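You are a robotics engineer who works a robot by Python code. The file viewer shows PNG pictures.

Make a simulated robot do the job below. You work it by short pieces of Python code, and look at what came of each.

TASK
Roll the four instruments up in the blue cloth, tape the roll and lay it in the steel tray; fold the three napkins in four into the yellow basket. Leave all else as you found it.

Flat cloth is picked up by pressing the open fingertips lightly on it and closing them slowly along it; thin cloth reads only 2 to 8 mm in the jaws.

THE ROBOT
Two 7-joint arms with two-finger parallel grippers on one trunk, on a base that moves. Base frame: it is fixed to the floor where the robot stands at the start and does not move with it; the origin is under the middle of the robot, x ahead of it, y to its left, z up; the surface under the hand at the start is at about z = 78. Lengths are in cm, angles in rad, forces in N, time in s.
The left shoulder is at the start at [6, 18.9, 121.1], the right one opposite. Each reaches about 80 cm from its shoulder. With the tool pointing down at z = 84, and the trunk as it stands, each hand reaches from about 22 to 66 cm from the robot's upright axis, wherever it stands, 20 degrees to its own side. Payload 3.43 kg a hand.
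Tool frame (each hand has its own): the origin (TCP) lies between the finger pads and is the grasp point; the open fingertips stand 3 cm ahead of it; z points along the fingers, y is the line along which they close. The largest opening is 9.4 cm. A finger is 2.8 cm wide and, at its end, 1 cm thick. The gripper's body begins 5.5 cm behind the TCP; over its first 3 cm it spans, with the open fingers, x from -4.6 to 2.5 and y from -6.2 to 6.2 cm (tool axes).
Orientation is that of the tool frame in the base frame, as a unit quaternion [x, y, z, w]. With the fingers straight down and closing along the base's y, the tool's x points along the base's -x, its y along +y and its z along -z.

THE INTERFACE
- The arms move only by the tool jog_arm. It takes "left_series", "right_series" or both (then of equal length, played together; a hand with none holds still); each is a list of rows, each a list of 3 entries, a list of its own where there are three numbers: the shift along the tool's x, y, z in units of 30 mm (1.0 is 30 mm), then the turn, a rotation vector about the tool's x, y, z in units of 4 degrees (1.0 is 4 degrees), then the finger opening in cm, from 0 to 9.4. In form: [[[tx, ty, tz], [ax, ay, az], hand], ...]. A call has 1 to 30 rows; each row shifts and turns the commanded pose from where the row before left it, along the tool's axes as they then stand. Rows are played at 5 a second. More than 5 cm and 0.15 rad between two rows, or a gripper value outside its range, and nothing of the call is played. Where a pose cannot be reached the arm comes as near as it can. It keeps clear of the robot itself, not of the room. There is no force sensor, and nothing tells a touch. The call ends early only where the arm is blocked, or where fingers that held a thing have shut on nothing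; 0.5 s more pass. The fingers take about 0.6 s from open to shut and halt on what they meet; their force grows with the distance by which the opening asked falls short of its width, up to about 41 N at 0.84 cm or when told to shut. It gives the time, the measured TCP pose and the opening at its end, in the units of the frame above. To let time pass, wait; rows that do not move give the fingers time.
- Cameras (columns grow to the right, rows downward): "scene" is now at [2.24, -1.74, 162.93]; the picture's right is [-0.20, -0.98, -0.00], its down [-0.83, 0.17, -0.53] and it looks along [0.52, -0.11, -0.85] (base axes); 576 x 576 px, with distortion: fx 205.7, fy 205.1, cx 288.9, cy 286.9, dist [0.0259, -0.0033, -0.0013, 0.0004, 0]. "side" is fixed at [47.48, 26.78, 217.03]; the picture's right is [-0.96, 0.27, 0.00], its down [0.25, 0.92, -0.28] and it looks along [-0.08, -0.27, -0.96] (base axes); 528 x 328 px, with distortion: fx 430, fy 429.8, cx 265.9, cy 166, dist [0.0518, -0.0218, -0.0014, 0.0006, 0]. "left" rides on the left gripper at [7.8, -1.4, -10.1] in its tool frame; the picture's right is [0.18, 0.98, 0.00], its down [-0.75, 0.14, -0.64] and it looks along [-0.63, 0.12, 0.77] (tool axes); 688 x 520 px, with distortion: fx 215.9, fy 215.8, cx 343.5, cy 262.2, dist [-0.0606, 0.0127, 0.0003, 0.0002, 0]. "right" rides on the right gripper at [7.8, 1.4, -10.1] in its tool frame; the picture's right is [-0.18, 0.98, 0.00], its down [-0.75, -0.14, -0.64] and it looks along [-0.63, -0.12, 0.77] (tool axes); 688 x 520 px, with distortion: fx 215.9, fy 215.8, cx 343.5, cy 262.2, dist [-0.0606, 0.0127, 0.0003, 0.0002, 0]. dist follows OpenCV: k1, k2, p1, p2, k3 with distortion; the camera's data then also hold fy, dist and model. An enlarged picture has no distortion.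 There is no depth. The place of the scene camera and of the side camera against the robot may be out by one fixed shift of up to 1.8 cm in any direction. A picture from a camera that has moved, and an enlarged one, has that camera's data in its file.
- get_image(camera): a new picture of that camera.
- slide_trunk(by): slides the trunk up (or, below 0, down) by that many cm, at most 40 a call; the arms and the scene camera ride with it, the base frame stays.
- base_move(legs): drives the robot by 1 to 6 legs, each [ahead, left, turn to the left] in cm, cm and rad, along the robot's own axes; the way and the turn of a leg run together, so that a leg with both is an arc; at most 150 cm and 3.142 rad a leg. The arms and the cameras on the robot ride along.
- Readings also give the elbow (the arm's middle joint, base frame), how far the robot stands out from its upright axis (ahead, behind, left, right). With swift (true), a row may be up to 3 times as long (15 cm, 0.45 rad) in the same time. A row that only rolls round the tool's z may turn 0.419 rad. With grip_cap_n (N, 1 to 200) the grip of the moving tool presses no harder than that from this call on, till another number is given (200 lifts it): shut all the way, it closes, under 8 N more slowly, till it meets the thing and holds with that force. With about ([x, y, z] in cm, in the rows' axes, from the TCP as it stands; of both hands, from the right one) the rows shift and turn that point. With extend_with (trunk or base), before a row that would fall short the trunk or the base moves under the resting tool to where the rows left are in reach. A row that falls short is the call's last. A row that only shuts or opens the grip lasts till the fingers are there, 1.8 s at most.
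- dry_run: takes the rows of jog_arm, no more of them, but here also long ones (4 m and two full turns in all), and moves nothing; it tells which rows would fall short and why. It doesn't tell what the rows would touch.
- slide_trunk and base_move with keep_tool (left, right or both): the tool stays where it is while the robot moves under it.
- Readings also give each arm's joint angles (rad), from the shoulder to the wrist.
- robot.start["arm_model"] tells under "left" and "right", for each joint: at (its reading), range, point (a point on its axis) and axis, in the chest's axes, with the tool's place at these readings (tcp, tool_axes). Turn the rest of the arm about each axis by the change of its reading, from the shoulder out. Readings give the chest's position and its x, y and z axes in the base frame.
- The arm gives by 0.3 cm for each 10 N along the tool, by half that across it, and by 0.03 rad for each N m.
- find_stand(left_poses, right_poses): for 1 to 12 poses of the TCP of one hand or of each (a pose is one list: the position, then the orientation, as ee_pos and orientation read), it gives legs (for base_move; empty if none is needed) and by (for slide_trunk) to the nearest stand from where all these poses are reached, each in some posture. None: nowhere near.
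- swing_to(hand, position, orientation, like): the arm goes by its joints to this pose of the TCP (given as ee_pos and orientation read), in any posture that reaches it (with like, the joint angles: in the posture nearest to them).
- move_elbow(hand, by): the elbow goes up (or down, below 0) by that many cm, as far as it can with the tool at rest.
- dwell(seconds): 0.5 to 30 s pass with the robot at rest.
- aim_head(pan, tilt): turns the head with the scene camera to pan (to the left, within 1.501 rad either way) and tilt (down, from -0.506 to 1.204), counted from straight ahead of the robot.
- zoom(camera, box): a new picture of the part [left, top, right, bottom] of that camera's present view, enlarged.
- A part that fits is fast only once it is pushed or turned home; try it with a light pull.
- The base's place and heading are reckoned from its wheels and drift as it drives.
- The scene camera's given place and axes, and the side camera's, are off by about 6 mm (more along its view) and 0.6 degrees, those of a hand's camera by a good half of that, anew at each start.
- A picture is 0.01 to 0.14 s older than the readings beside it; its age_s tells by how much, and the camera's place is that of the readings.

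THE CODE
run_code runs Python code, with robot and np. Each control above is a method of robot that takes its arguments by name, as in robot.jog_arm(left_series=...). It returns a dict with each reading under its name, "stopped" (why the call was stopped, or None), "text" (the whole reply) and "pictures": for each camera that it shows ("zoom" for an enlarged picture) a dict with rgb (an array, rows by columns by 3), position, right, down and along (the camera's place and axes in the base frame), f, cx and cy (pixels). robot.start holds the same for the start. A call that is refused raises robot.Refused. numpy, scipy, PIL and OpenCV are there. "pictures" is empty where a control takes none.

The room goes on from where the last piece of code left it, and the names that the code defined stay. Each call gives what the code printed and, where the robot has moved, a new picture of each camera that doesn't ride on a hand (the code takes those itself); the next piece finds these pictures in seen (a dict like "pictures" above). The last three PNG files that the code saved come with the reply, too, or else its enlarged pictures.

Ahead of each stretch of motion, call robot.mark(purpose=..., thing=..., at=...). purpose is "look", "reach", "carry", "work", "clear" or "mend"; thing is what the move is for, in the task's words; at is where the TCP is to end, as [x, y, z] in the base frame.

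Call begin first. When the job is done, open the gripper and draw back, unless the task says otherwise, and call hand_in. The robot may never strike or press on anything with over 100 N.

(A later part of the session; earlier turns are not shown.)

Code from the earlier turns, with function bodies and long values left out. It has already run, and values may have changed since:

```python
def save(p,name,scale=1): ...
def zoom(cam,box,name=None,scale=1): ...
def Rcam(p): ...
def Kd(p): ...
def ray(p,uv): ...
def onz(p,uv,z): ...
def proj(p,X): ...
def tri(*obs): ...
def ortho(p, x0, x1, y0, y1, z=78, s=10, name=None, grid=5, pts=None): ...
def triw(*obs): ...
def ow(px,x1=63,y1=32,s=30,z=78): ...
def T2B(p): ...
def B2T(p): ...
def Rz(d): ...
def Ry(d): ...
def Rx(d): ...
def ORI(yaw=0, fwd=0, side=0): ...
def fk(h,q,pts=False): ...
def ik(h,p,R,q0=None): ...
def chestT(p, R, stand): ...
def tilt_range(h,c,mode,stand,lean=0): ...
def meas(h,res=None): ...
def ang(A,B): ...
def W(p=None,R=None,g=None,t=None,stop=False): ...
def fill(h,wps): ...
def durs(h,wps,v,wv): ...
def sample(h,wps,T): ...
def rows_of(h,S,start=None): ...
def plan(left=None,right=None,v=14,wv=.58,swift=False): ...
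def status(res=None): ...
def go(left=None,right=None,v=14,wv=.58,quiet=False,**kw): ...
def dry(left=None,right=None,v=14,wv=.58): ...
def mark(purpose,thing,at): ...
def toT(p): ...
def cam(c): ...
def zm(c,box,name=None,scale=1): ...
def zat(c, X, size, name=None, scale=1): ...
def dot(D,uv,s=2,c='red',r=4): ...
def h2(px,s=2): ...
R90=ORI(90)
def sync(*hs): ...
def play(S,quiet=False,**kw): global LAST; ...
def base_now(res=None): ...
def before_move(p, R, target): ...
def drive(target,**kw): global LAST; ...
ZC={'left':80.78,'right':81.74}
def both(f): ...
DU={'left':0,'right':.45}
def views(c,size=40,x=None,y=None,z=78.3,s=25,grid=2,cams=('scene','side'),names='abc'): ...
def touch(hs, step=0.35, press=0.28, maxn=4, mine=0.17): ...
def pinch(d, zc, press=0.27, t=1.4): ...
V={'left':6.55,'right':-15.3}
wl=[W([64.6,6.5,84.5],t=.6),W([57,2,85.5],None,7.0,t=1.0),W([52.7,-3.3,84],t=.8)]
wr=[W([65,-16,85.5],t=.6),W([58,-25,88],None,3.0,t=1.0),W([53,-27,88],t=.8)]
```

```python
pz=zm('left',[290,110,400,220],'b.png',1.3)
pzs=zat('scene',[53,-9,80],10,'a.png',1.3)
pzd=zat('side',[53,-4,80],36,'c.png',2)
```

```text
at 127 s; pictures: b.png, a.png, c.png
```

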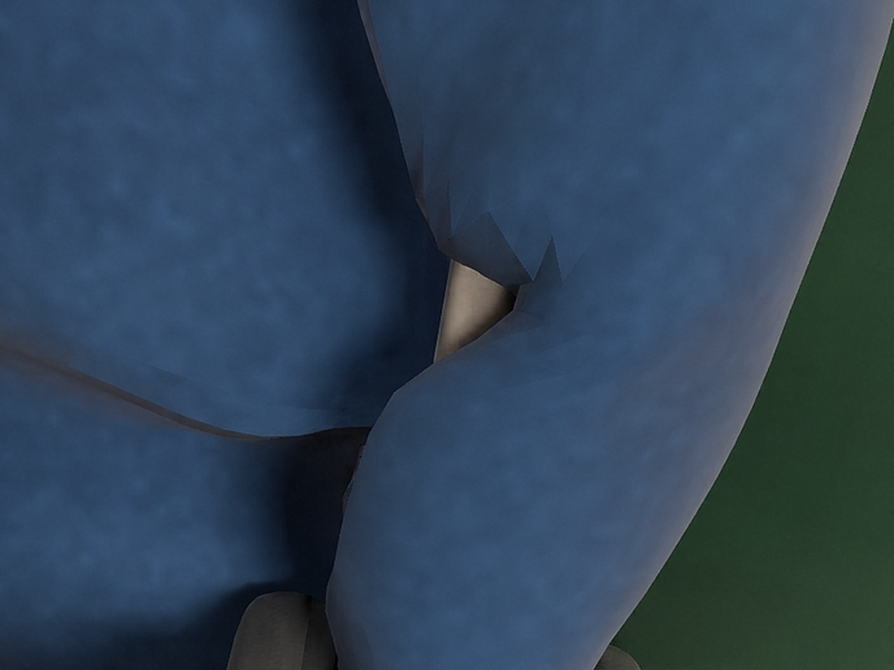

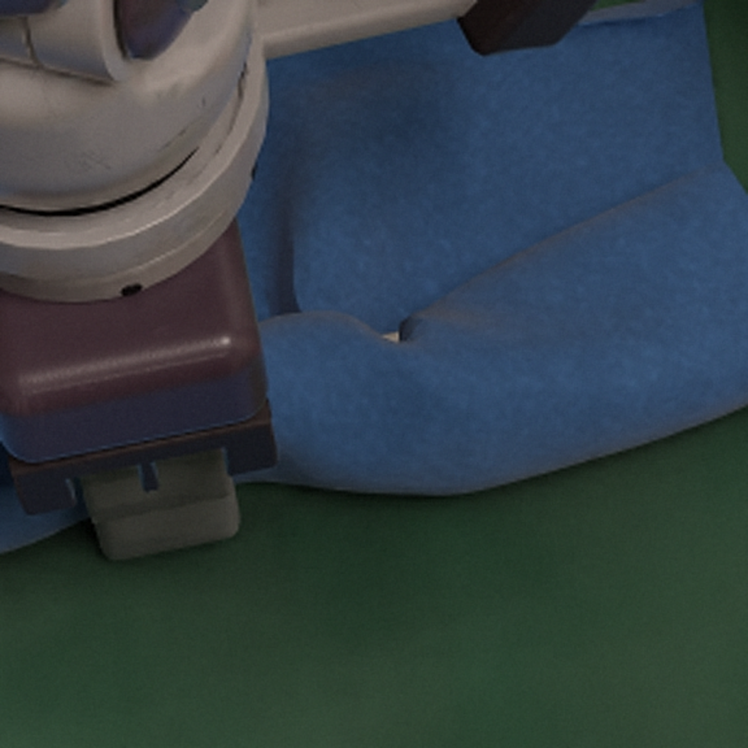

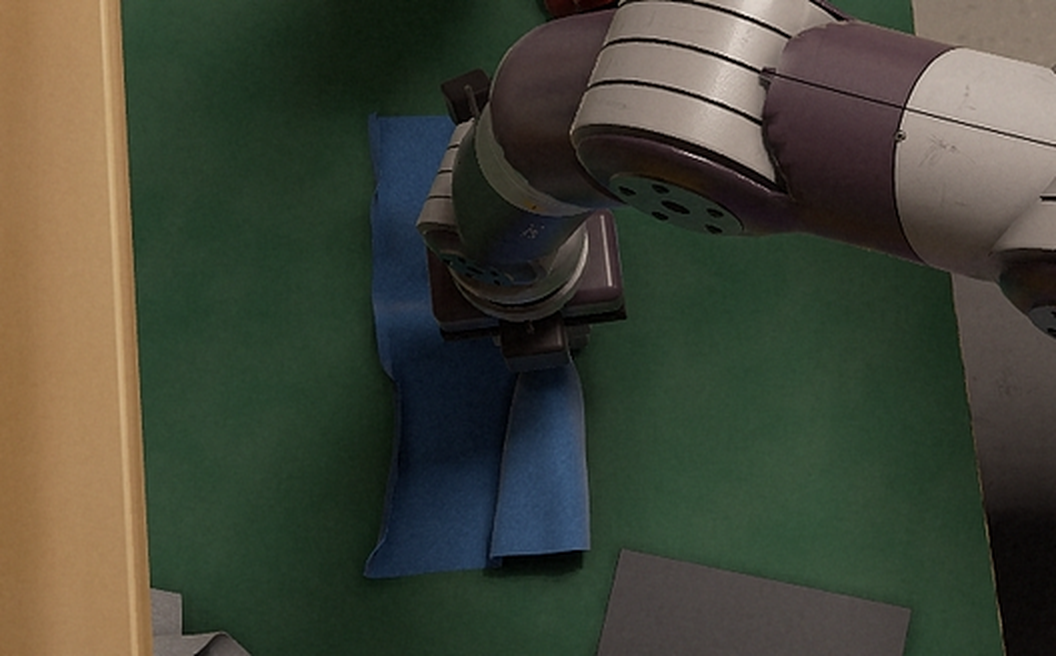

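```python
mark('work','blue cloth roll',[46,-3.3,91.5])
go(left=[W([51.5,-3.3,84],None,1.9,t=.8),W([46,-3.3,91.3],t=1.4)])
zm('left',[160,0,560,400],'b.png',1.3)
zat('scene',[47,-4,86],40,'a.png',1.5)
zat('side',[47,-4,86],44,'c.png',2)
```

```text
l p [46.04 -3.52 91.37] err [ 0.04 -0.22  0.07] aerr 0.006 g 2.28 q [-0.55  0.55  0.63  1.7  -0.02  0.27  2.13] elb [ 37.   2. 137.]
r p [ 53.17 -27.09  88.01] err [ 0.17 -0.09  0.01] aerr 0.003 g 3.0 q [ 0.1   0.69  0.61  1.56 -0.    0.28 -1.67] elb [ 42. -26. 134.]
t 129.4 stopped None base [9.28, -6.06, -0.132] chest [9.56, -5.92, 120.51]
at 131 s; pictures: scene, side, b.png, a.png, c.png
```

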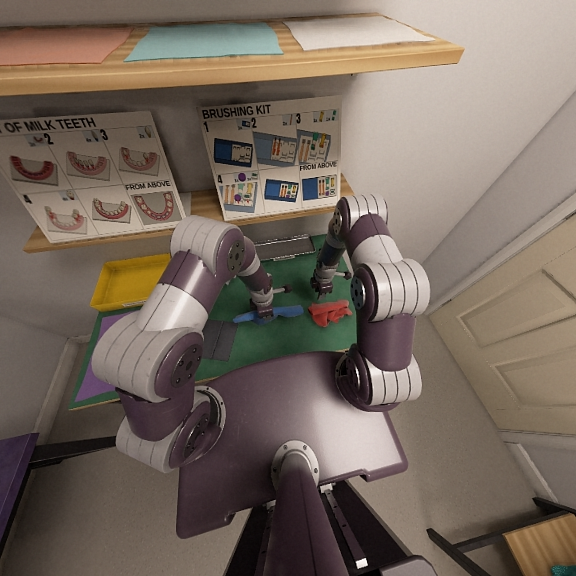

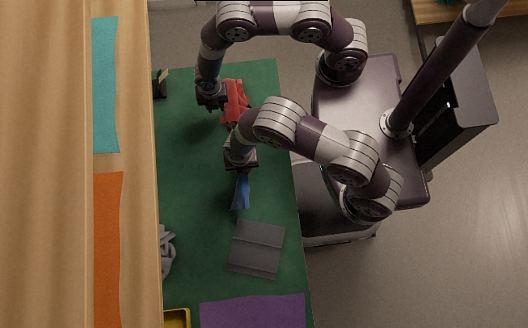

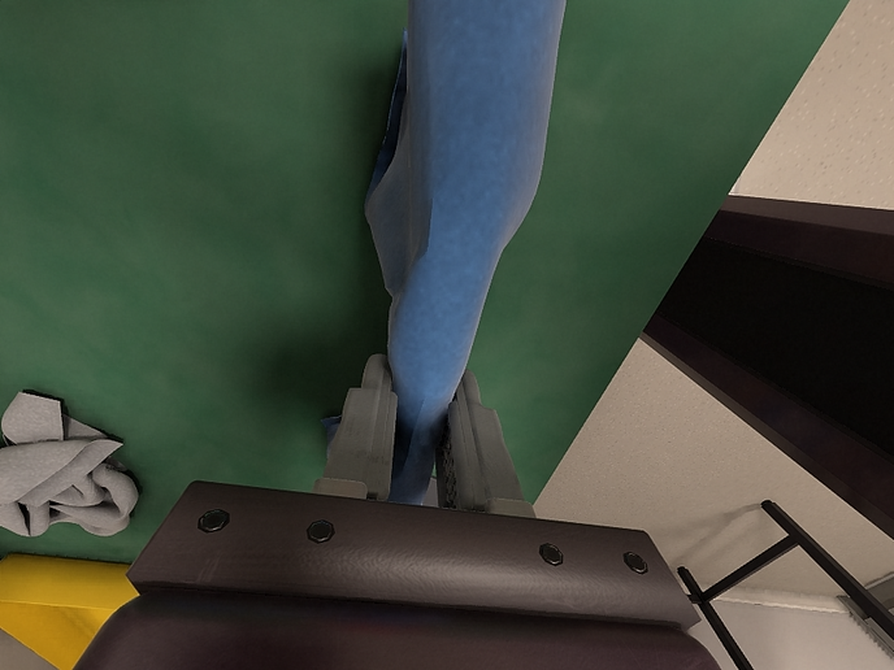

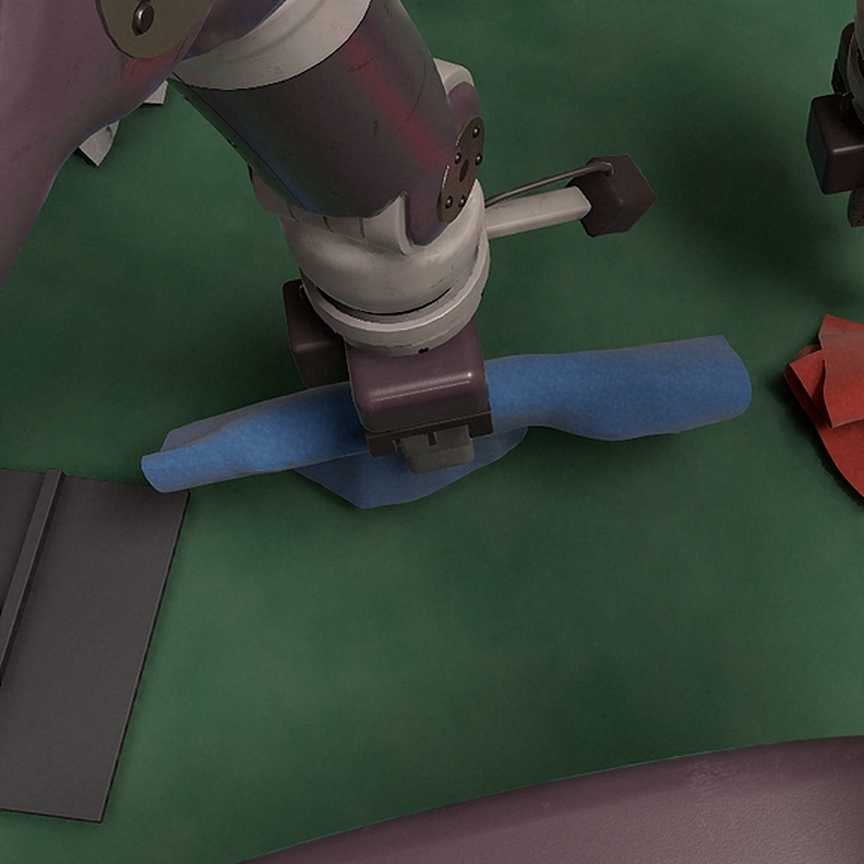

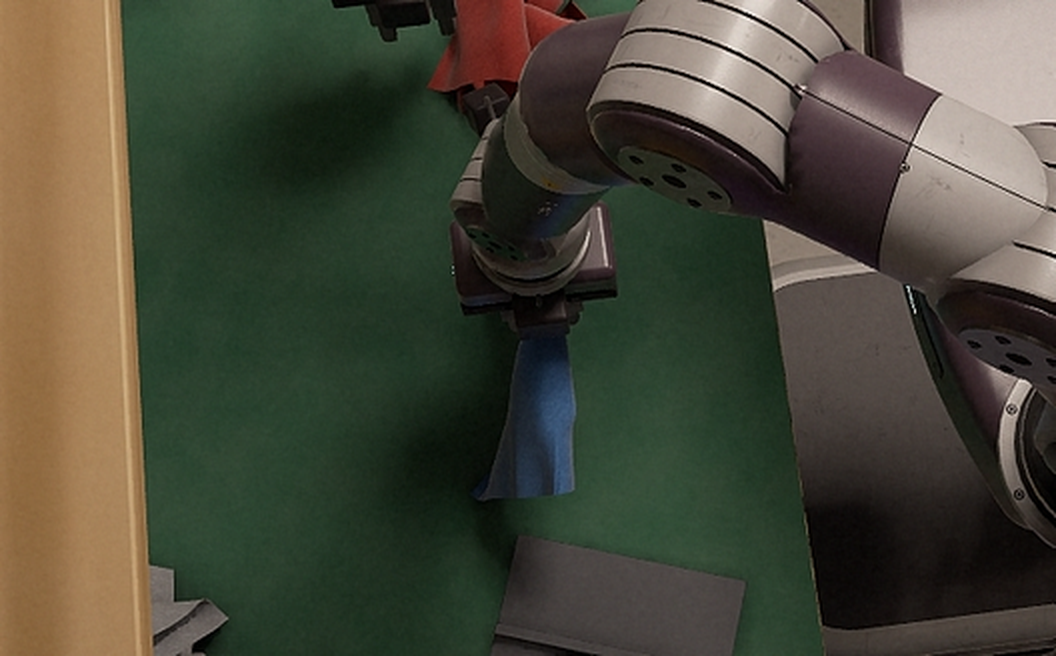

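```python
mark('work','blue cloth roll',[58,-3.3,81.3])
go(left=[W([47.5,-3.3,90.2],t=.6),W([51.5,-3.3,87.8],t=.8),W([55.5,-3.3,84.2],t=.8),W([58.5,-3.3,81.35],t=1.0)])
zm('left',[160,0,560,400],'b.png',1.3)
zat('scene',[55,-4,80],40,'a.png',1.5)
zm('right',[200,150,520,400],'c.png',1.5)
```

```text
l p [58.57 -3.45 81.49] err [ 0.07 -0.15  0.14] aerr 0.007 g 2.28 q [-0.4   1.12  0.42  1.11 -0.01  0.49  1.98] elb [ 44.   3. 124.]
r p [ 53.14 -27.09  88.02] err [ 0.14 -0.09  0.02] aerr 0.003 g 3.0 q [ 0.1   0.69  0.61  1.57 -0.    0.28 -1.67] elb [ 42. -26. 134.]
t 134.4 stopped None base [9.28, -6.06, -0.132] chest [9.58, -5.92, 120.51]
at 136 s; pictures: scene, side, b.png, a.png, c.png
```

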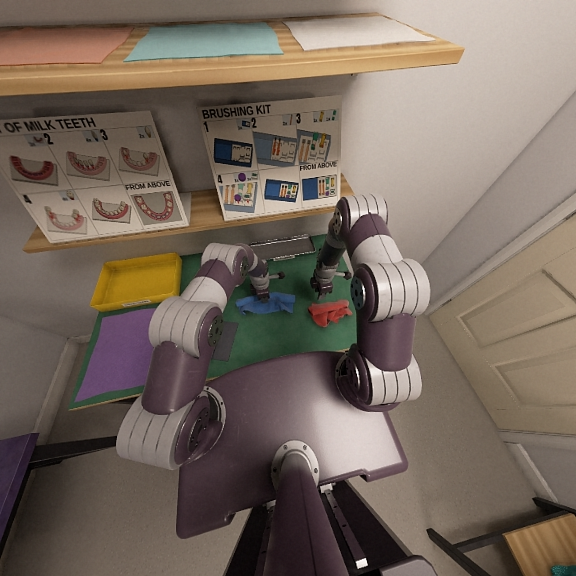

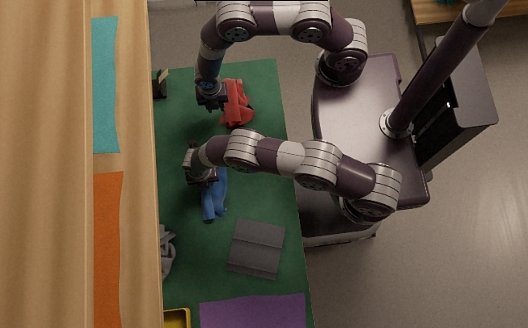

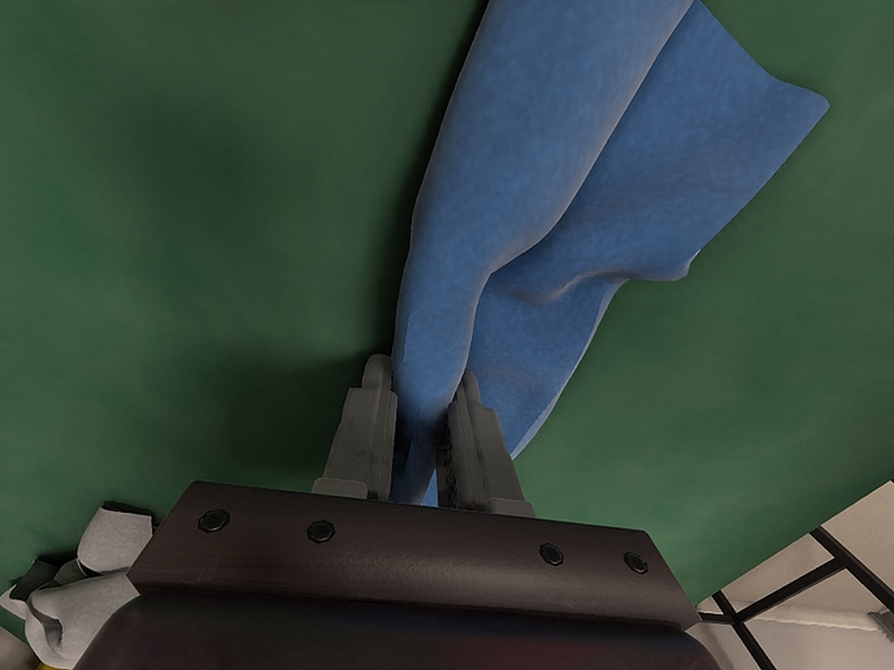

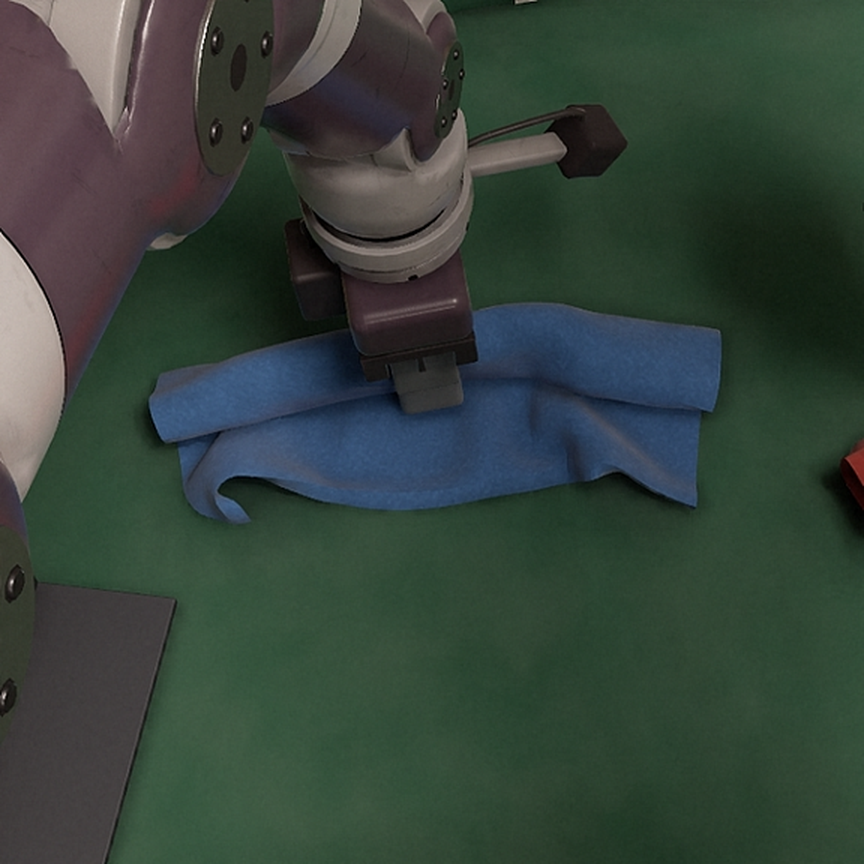

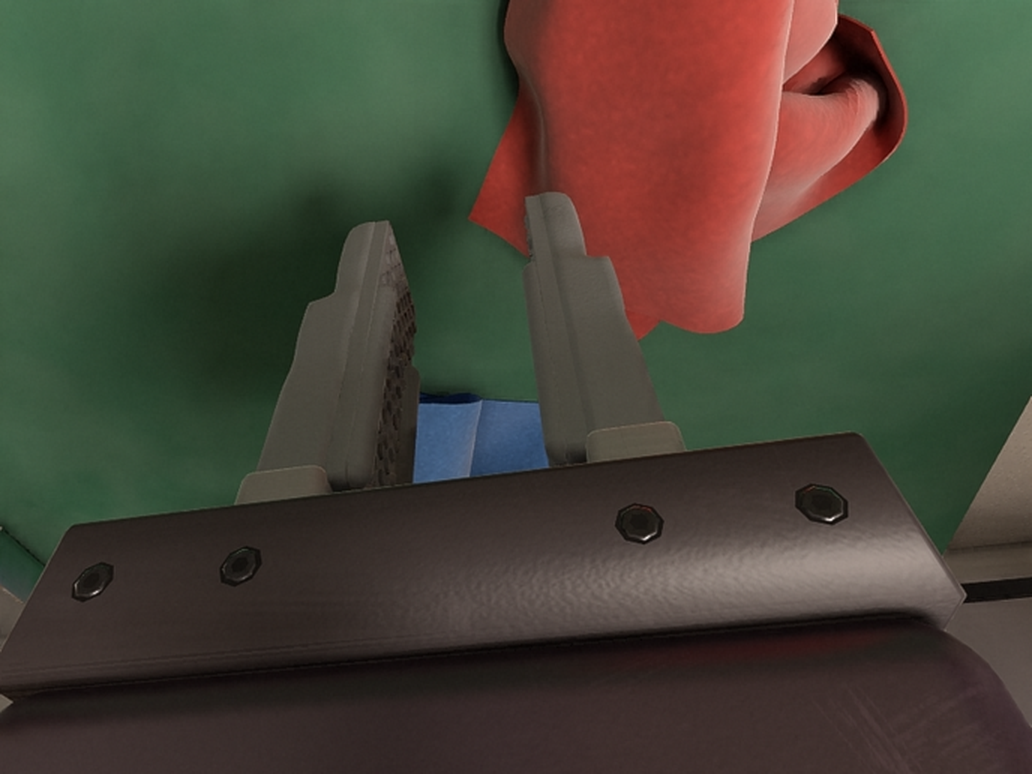

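```python
go(left=[W([58.4,-3.3,81.2],None,2.6,t=.4),W(g=4.4,t=.8),W(t=.2)],quiet=True,grip_cap_n=200)
mark('reach','blue cloth',[52,4,81])
go(left=[W([58.3,-3.2,85.5],t=.8),W([52.5,4.5,86.5],None,2.6,t=1.0)],right=[W(t=.8),W([52.5,-15.5,87],None,2.6,t=1.0)])
vv=views([55,-4],36,x=(44,68),z=78.6,s=28,grid=1,cams=('scene','left','right'))
```

```text
l p [52.57  4.37 86.56] err [ 0.07 -0.13  0.06] aerr 0.005 g 2.57 q [-0.27  0.74  0.61  1.51  0.    0.27  1.84] elb [ 42.   7. 132.]
r p [ 52.62 -15.49  86.97] err [ 0.12  0.01 -0.03] aerr 0.003 g 2.71 q [-0.21  0.72  0.62  1.54 -0.    0.27 -1.36] elb [ 42. -18. 133.]
t 144.2 stopped None base [9.28, -6.07, -0.132] chest [9.6, -5.81, 120.5]
at 144 s; pictures: scene, side, a.png, b.png, c.png
```

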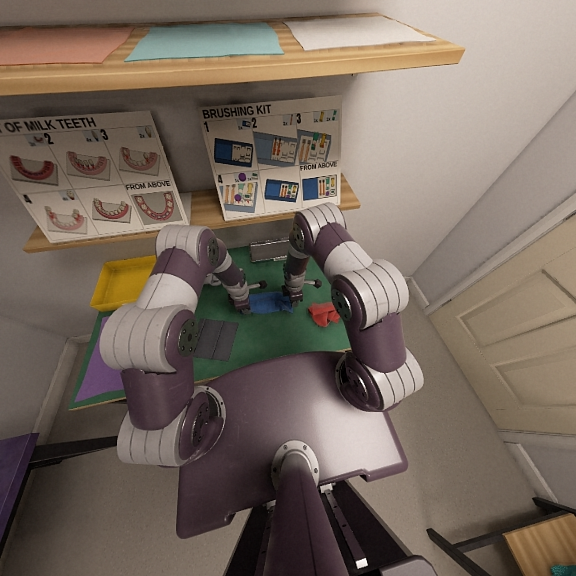

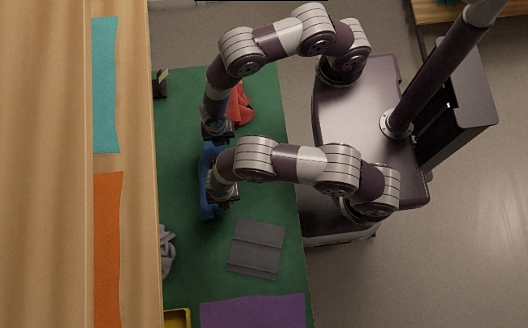

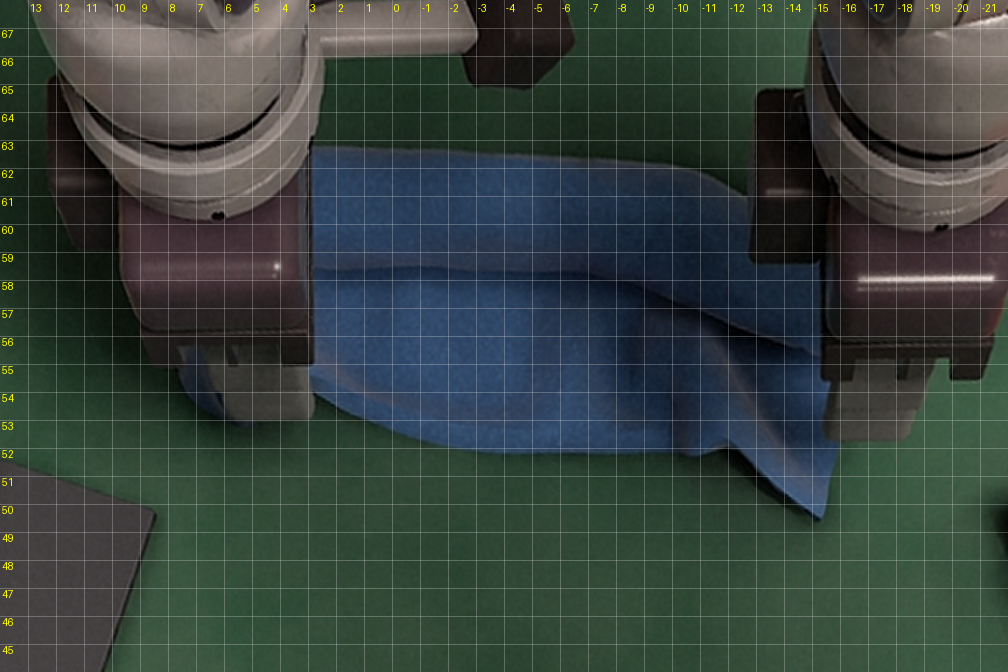

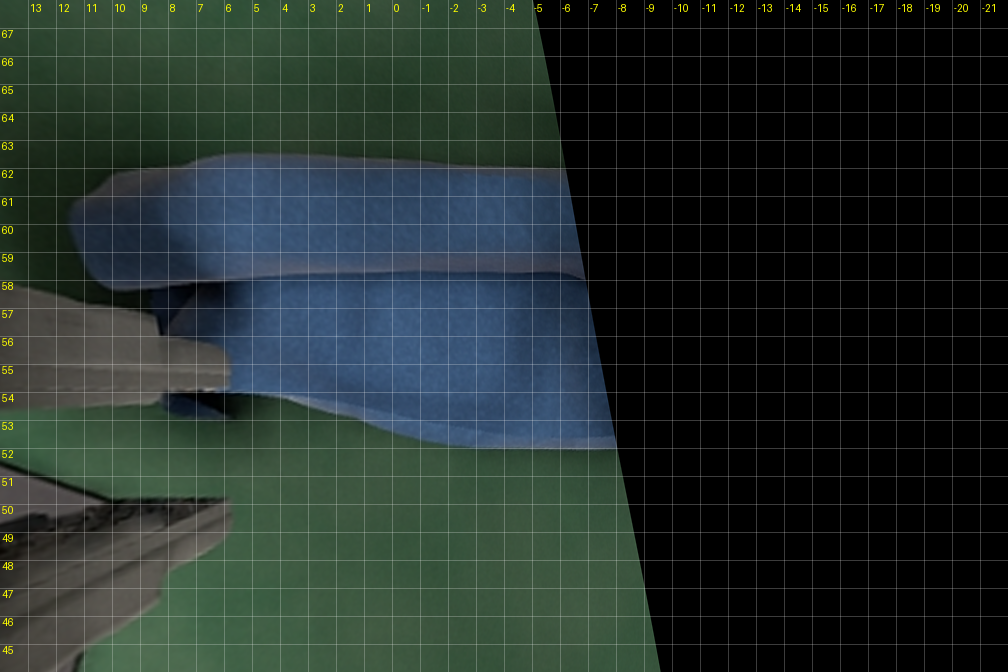

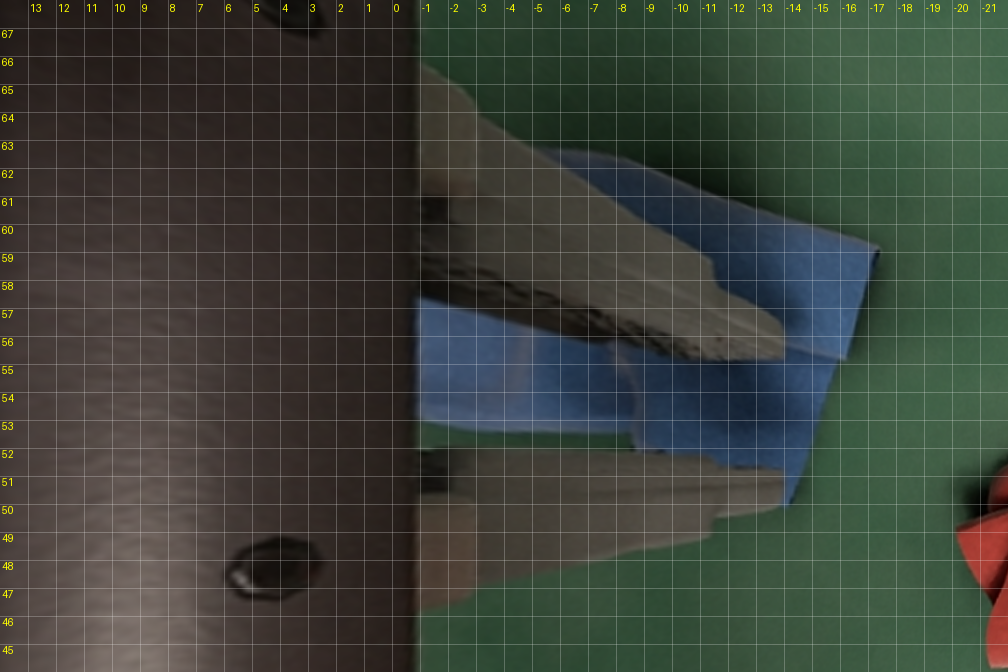

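```python
RL=ORI(-90)
wl=[W([53.2,4.0,86.5],ORI(0),t=1.0),W([53.9,3.0,84.5],ORI(-96),3.0,t=1.0),W([54.0,3.0,82.0],t=.6)]
wr=[W([52.3,-15,87],t=1.0),W([51.9,-12.6,85],ORI(70),2.9,t=1.0),W([51.85,-12.5,82.8],t=.6)]
go(left=wl,right=wr,swift=True)
zm('left',[200,60,500,360],'a.png',1.3);zm('right',[200,60,500,360],'b.png',1.3)
zat('side',[63,-44,84],22,'c.png',1.5)
```

```text
l p [54.06  2.97 82.03] err [ 0.06 -0.03  0.03] aerr 0.004 g 2.87 q [-0.3   0.92  0.58  1.35  0.01  0.28 -1.39] elb [ 43.   6. 128.]
r p [ 52.01 -12.5   82.81] err [0.16 0.   0.01] aerr 0.003 g 3.0 q [-0.29  0.85  0.63  1.44 -0.02  0.22 -0.91] elb [ 43. -15. 129.]
t 147.2 stopped None base [9.28, -6.06, -0.132] chest [9.6, -5.81, 120.5]
at 148 s; pictures: scene, side, a.png, b.png, c.png
```

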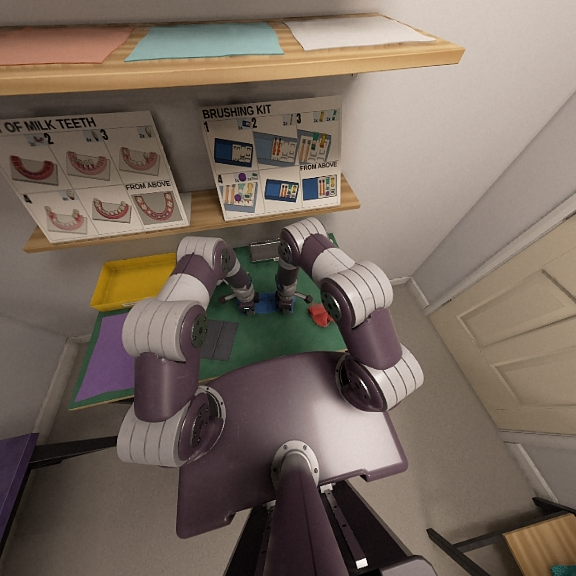

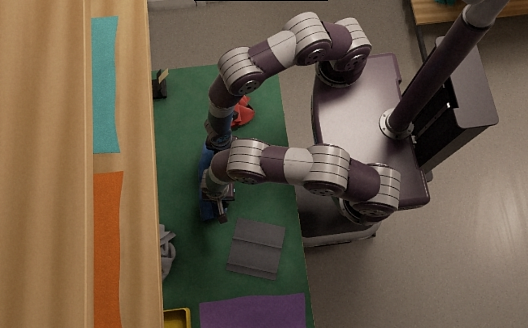

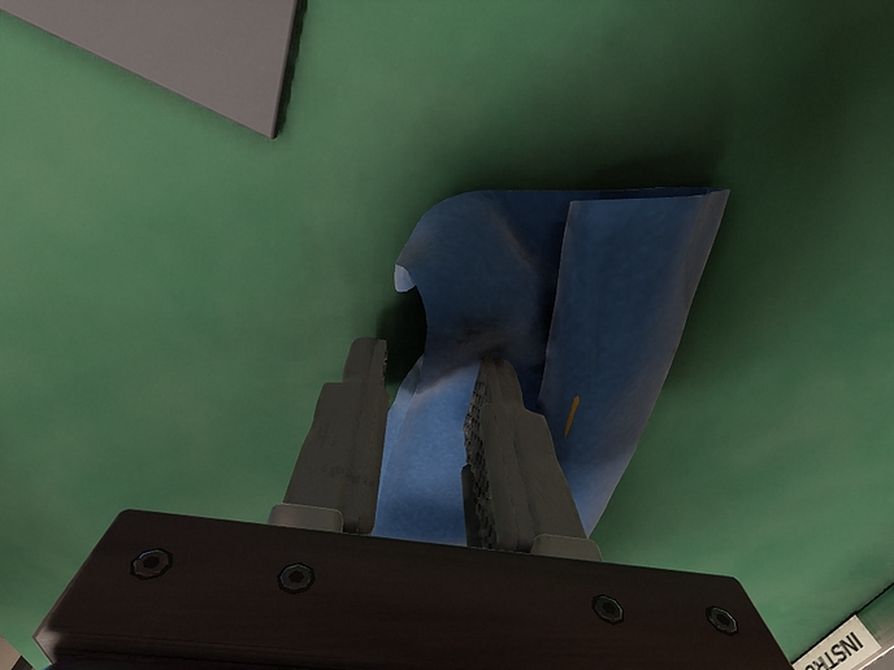

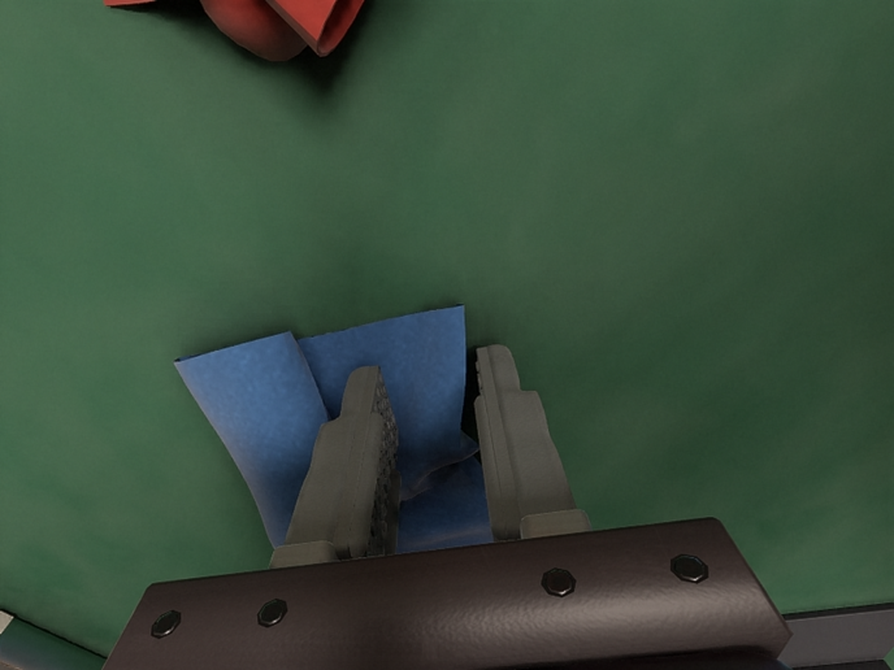

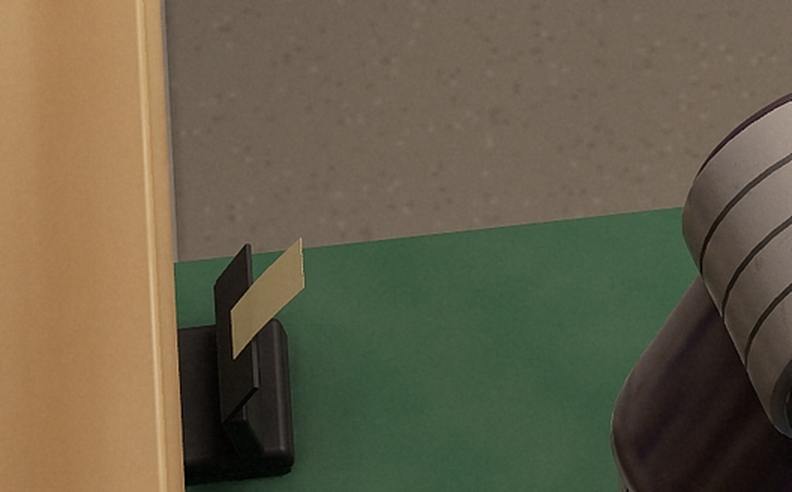

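```python
go(left=[W([54.0,3.0,ZC['left']-.25],t=.6),W(t=.2)],right=[W([51.85,-12.5,ZC['right']-.35],t=.6),W(t=.2)],quiet=True)
zc=touch(['left','right'])
mark('work','blue cloth',[55.2,3,80.6])
pinch({'left':[1.2,-.1],'right':[1.15,-.4]},zc)
zm('left',[200,60,500,360],'a.png',1.3);zm('right',[200,60,500,360],'b.png',1.3)
```

```text
touch {'left': 80.77, 'right': 81.64} {'left': 0.24, 'right': 0.25}
l p [55.01  2.85 80.76] err [-0.19 -0.05  0.26] aerr 0.004 g 0.63 q [-0.29  1.    0.56  1.28  0.    0.31 -1.39] elb [ 44.   6. 126.]
r p [ 52.88 -12.91  81.66] err [-0.12 -0.01  0.29] aerr 0.005 g 0.49 q [-0.27  0.91  0.61  1.38 -0.01  0.24 -0.94] elb [ 44. -15. 128.]
t 151.8 stopped None base [9.27, -6.06, -0.132] chest [9.3, -5.75, 120.51]
at 152 s; pictures: scene, side, a.png, b.png
```

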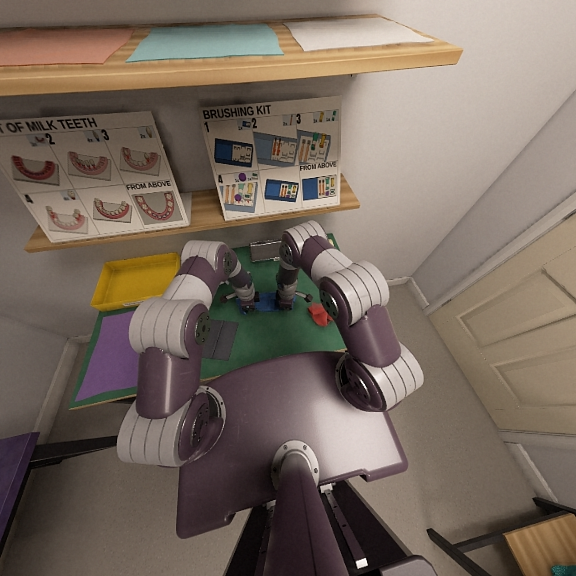

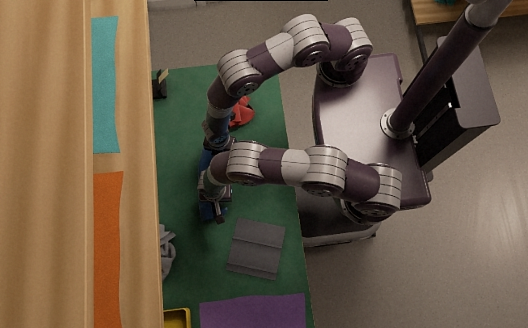

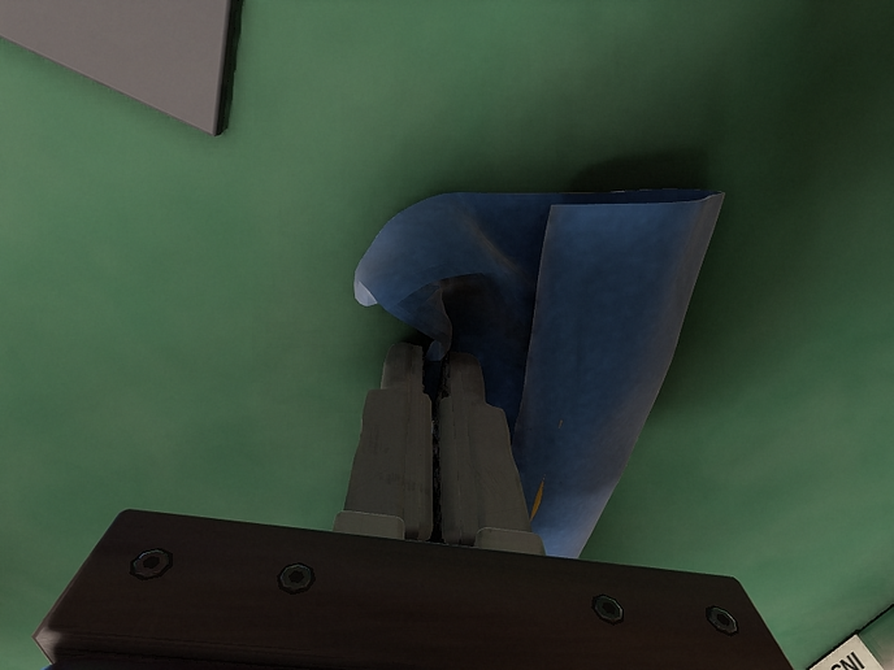

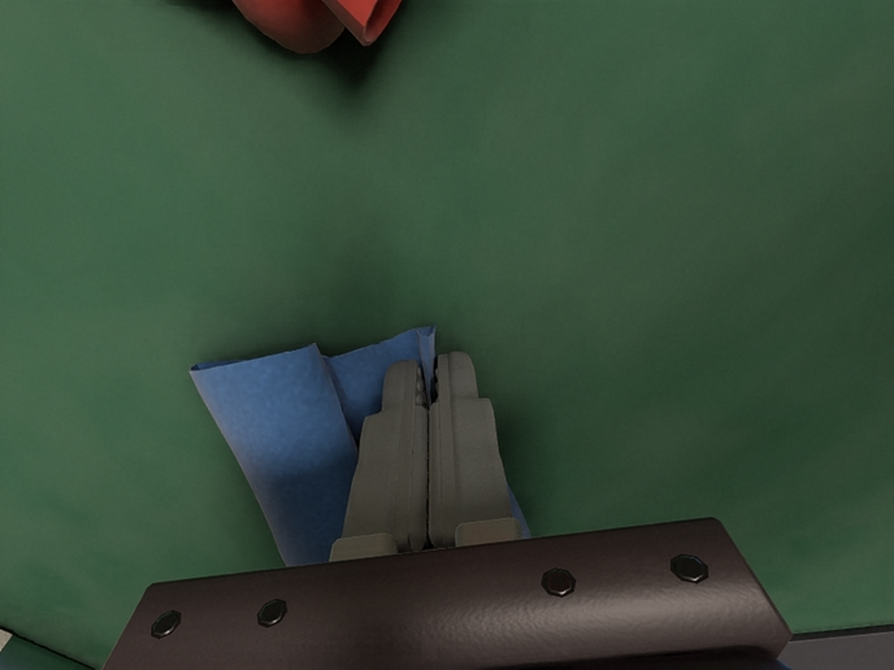

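```python
mark('work','blue cloth',[60.5,3.2,83.3])
wl=[W([55.8,3.1,ZC['left']+2.2],RL,t=.8),W([57.6,3.3,ZC['left']+3.6],t=.6),W([60.2,3.3,ZC['left']+2.9],t=.8)]
wr=[W([54.6,-14.0,ZC['right']+2.2],ORI(82),t=.8),W([57.3,-14.9,ZC['right']+3.6],ORI(88),t=.6),W([60.3,-15.0,ZC['right']+2.8],R90,t=.8)]
go(left=wl,right=wr)
zm('left',[200,60,500,360],'a.png',1.3);zm('right',[200,60,500,360],'b.png',1.3)
zat('scene',[59,-4,80],36,'c.png',1.5)
```

```text
l p [60.38  3.11 83.9 ] err [ 0.18 -0.19  0.22] aerr 0.004 g 0.66 q [-0.25  1.03  0.45  1.17  0.01  0.49 -1.33] elb [ 45.   7. 127.]
r p [ 60.4  -14.97  84.59] err [0.1  0.03 0.05] aerr 0.007 g 0.17 q [-0.18  0.98  0.47  1.22  0.    0.46 -1.38] elb [ 45. -18. 128.]
t 154.4 stopped None base [9.28, -6.06, -0.132] chest [9.65, -5.82, 120.5]
at 156 s; pictures: scene, side, a.png, b.png, c.png
```

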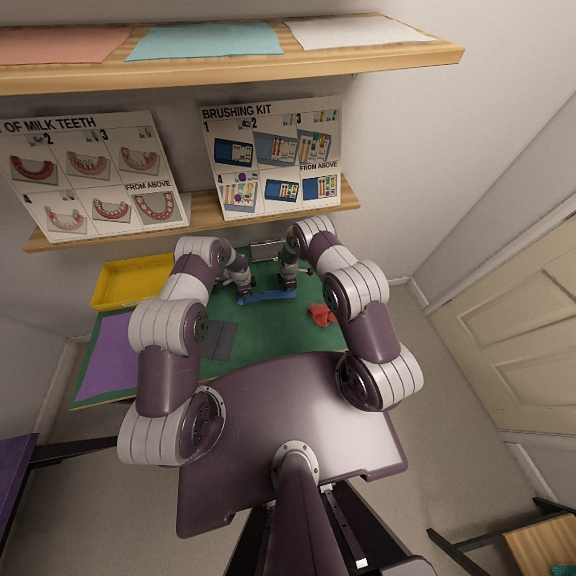

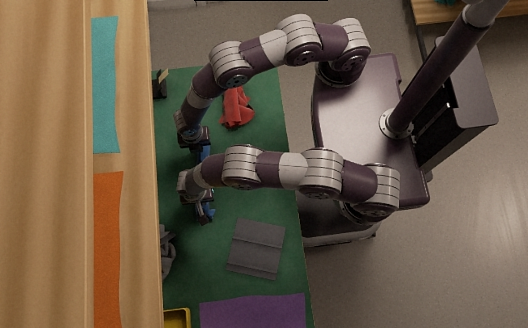

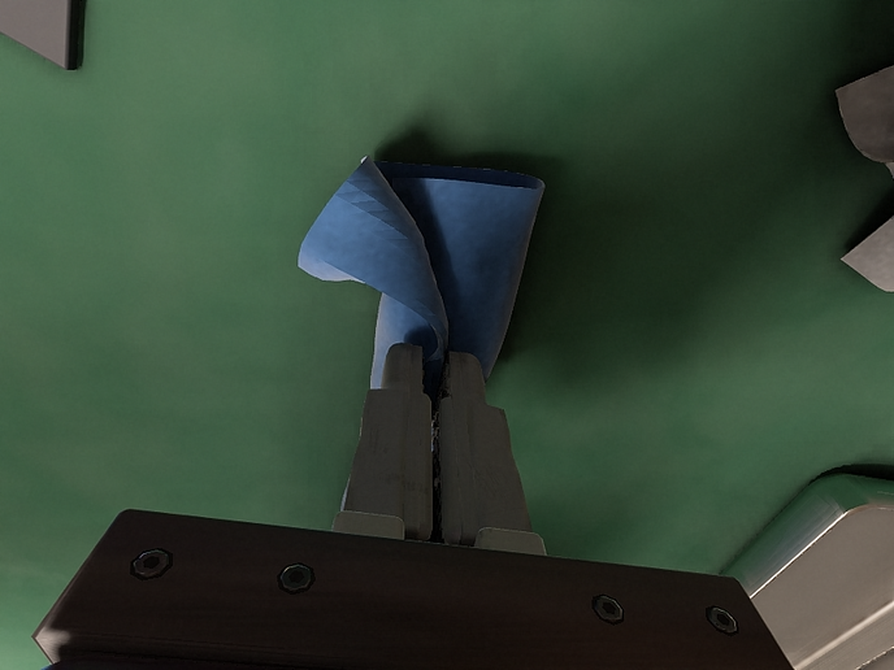

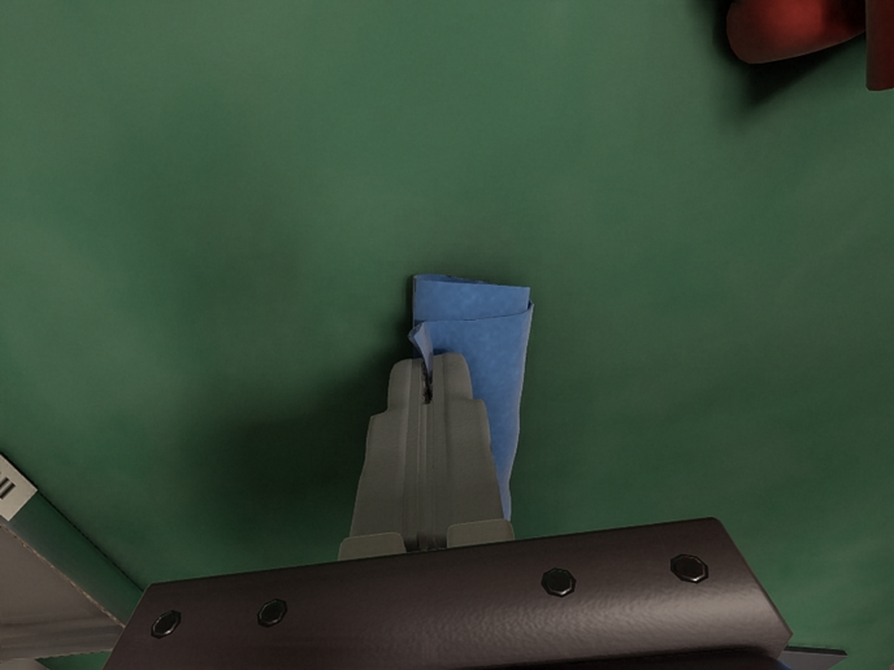

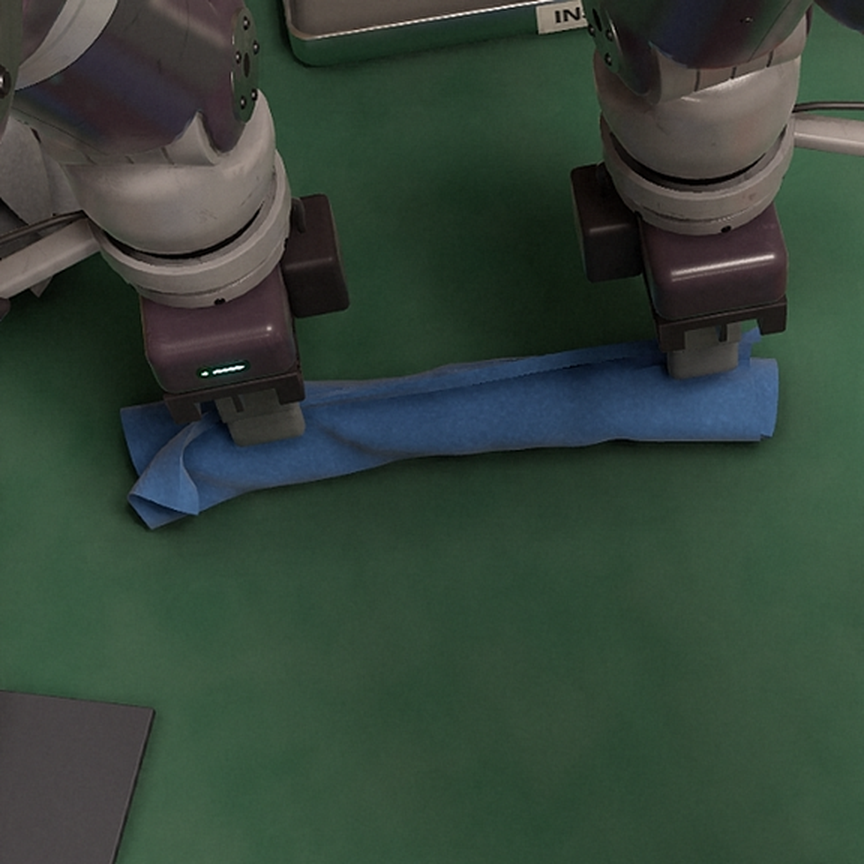

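```python
wl=[W([61.5,3.3,ZC['left']+2.9],t=.6,stop=True),W(g=1.8,t=.4),W([63.8,3.3,ZC['left']+2.6],t=.8),W([63.5,4,ZC['left']+6],t=.6)]
wr=[W([61.6,-15.0,ZC['right']+2.2],t=.6,stop=True),W(g=1.8,t=.4),W([63.9,-15,ZC['right']+1.7],t=.8),W([63.5,-16,ZC['right']+6],t=.6)]
go(left=wl,right=wr)
zm('left',[200,60,500,360],'a.png',1.3);zm('right',[200,60,500,360],'b.png',1.3)
zat('scene',[59,-4,80],36,'c.png',1.5)
```

```text
l p [63.64  3.91 86.81] err [ 0.14 -0.09  0.03] aerr 0.003 g 1.85 q [-0.22  1.05  0.38  1.1   0.    0.62 -1.35] elb [ 45.   8. 127.]
r p [ 63.64 -16.02  87.66] err [ 0.14 -0.02 -0.08] aerr 0.005 g 1.78 q [-0.15  1.    0.39  1.15  0.    0.6  -1.42] elb [ 45. -19. 129.]
t 158.6 stopped None base [9.28, -6.06, -0.132] chest [9.69, -5.82, 120.5]
at 159 s; pictures: scene, side, a.png, b.png, c.png
```

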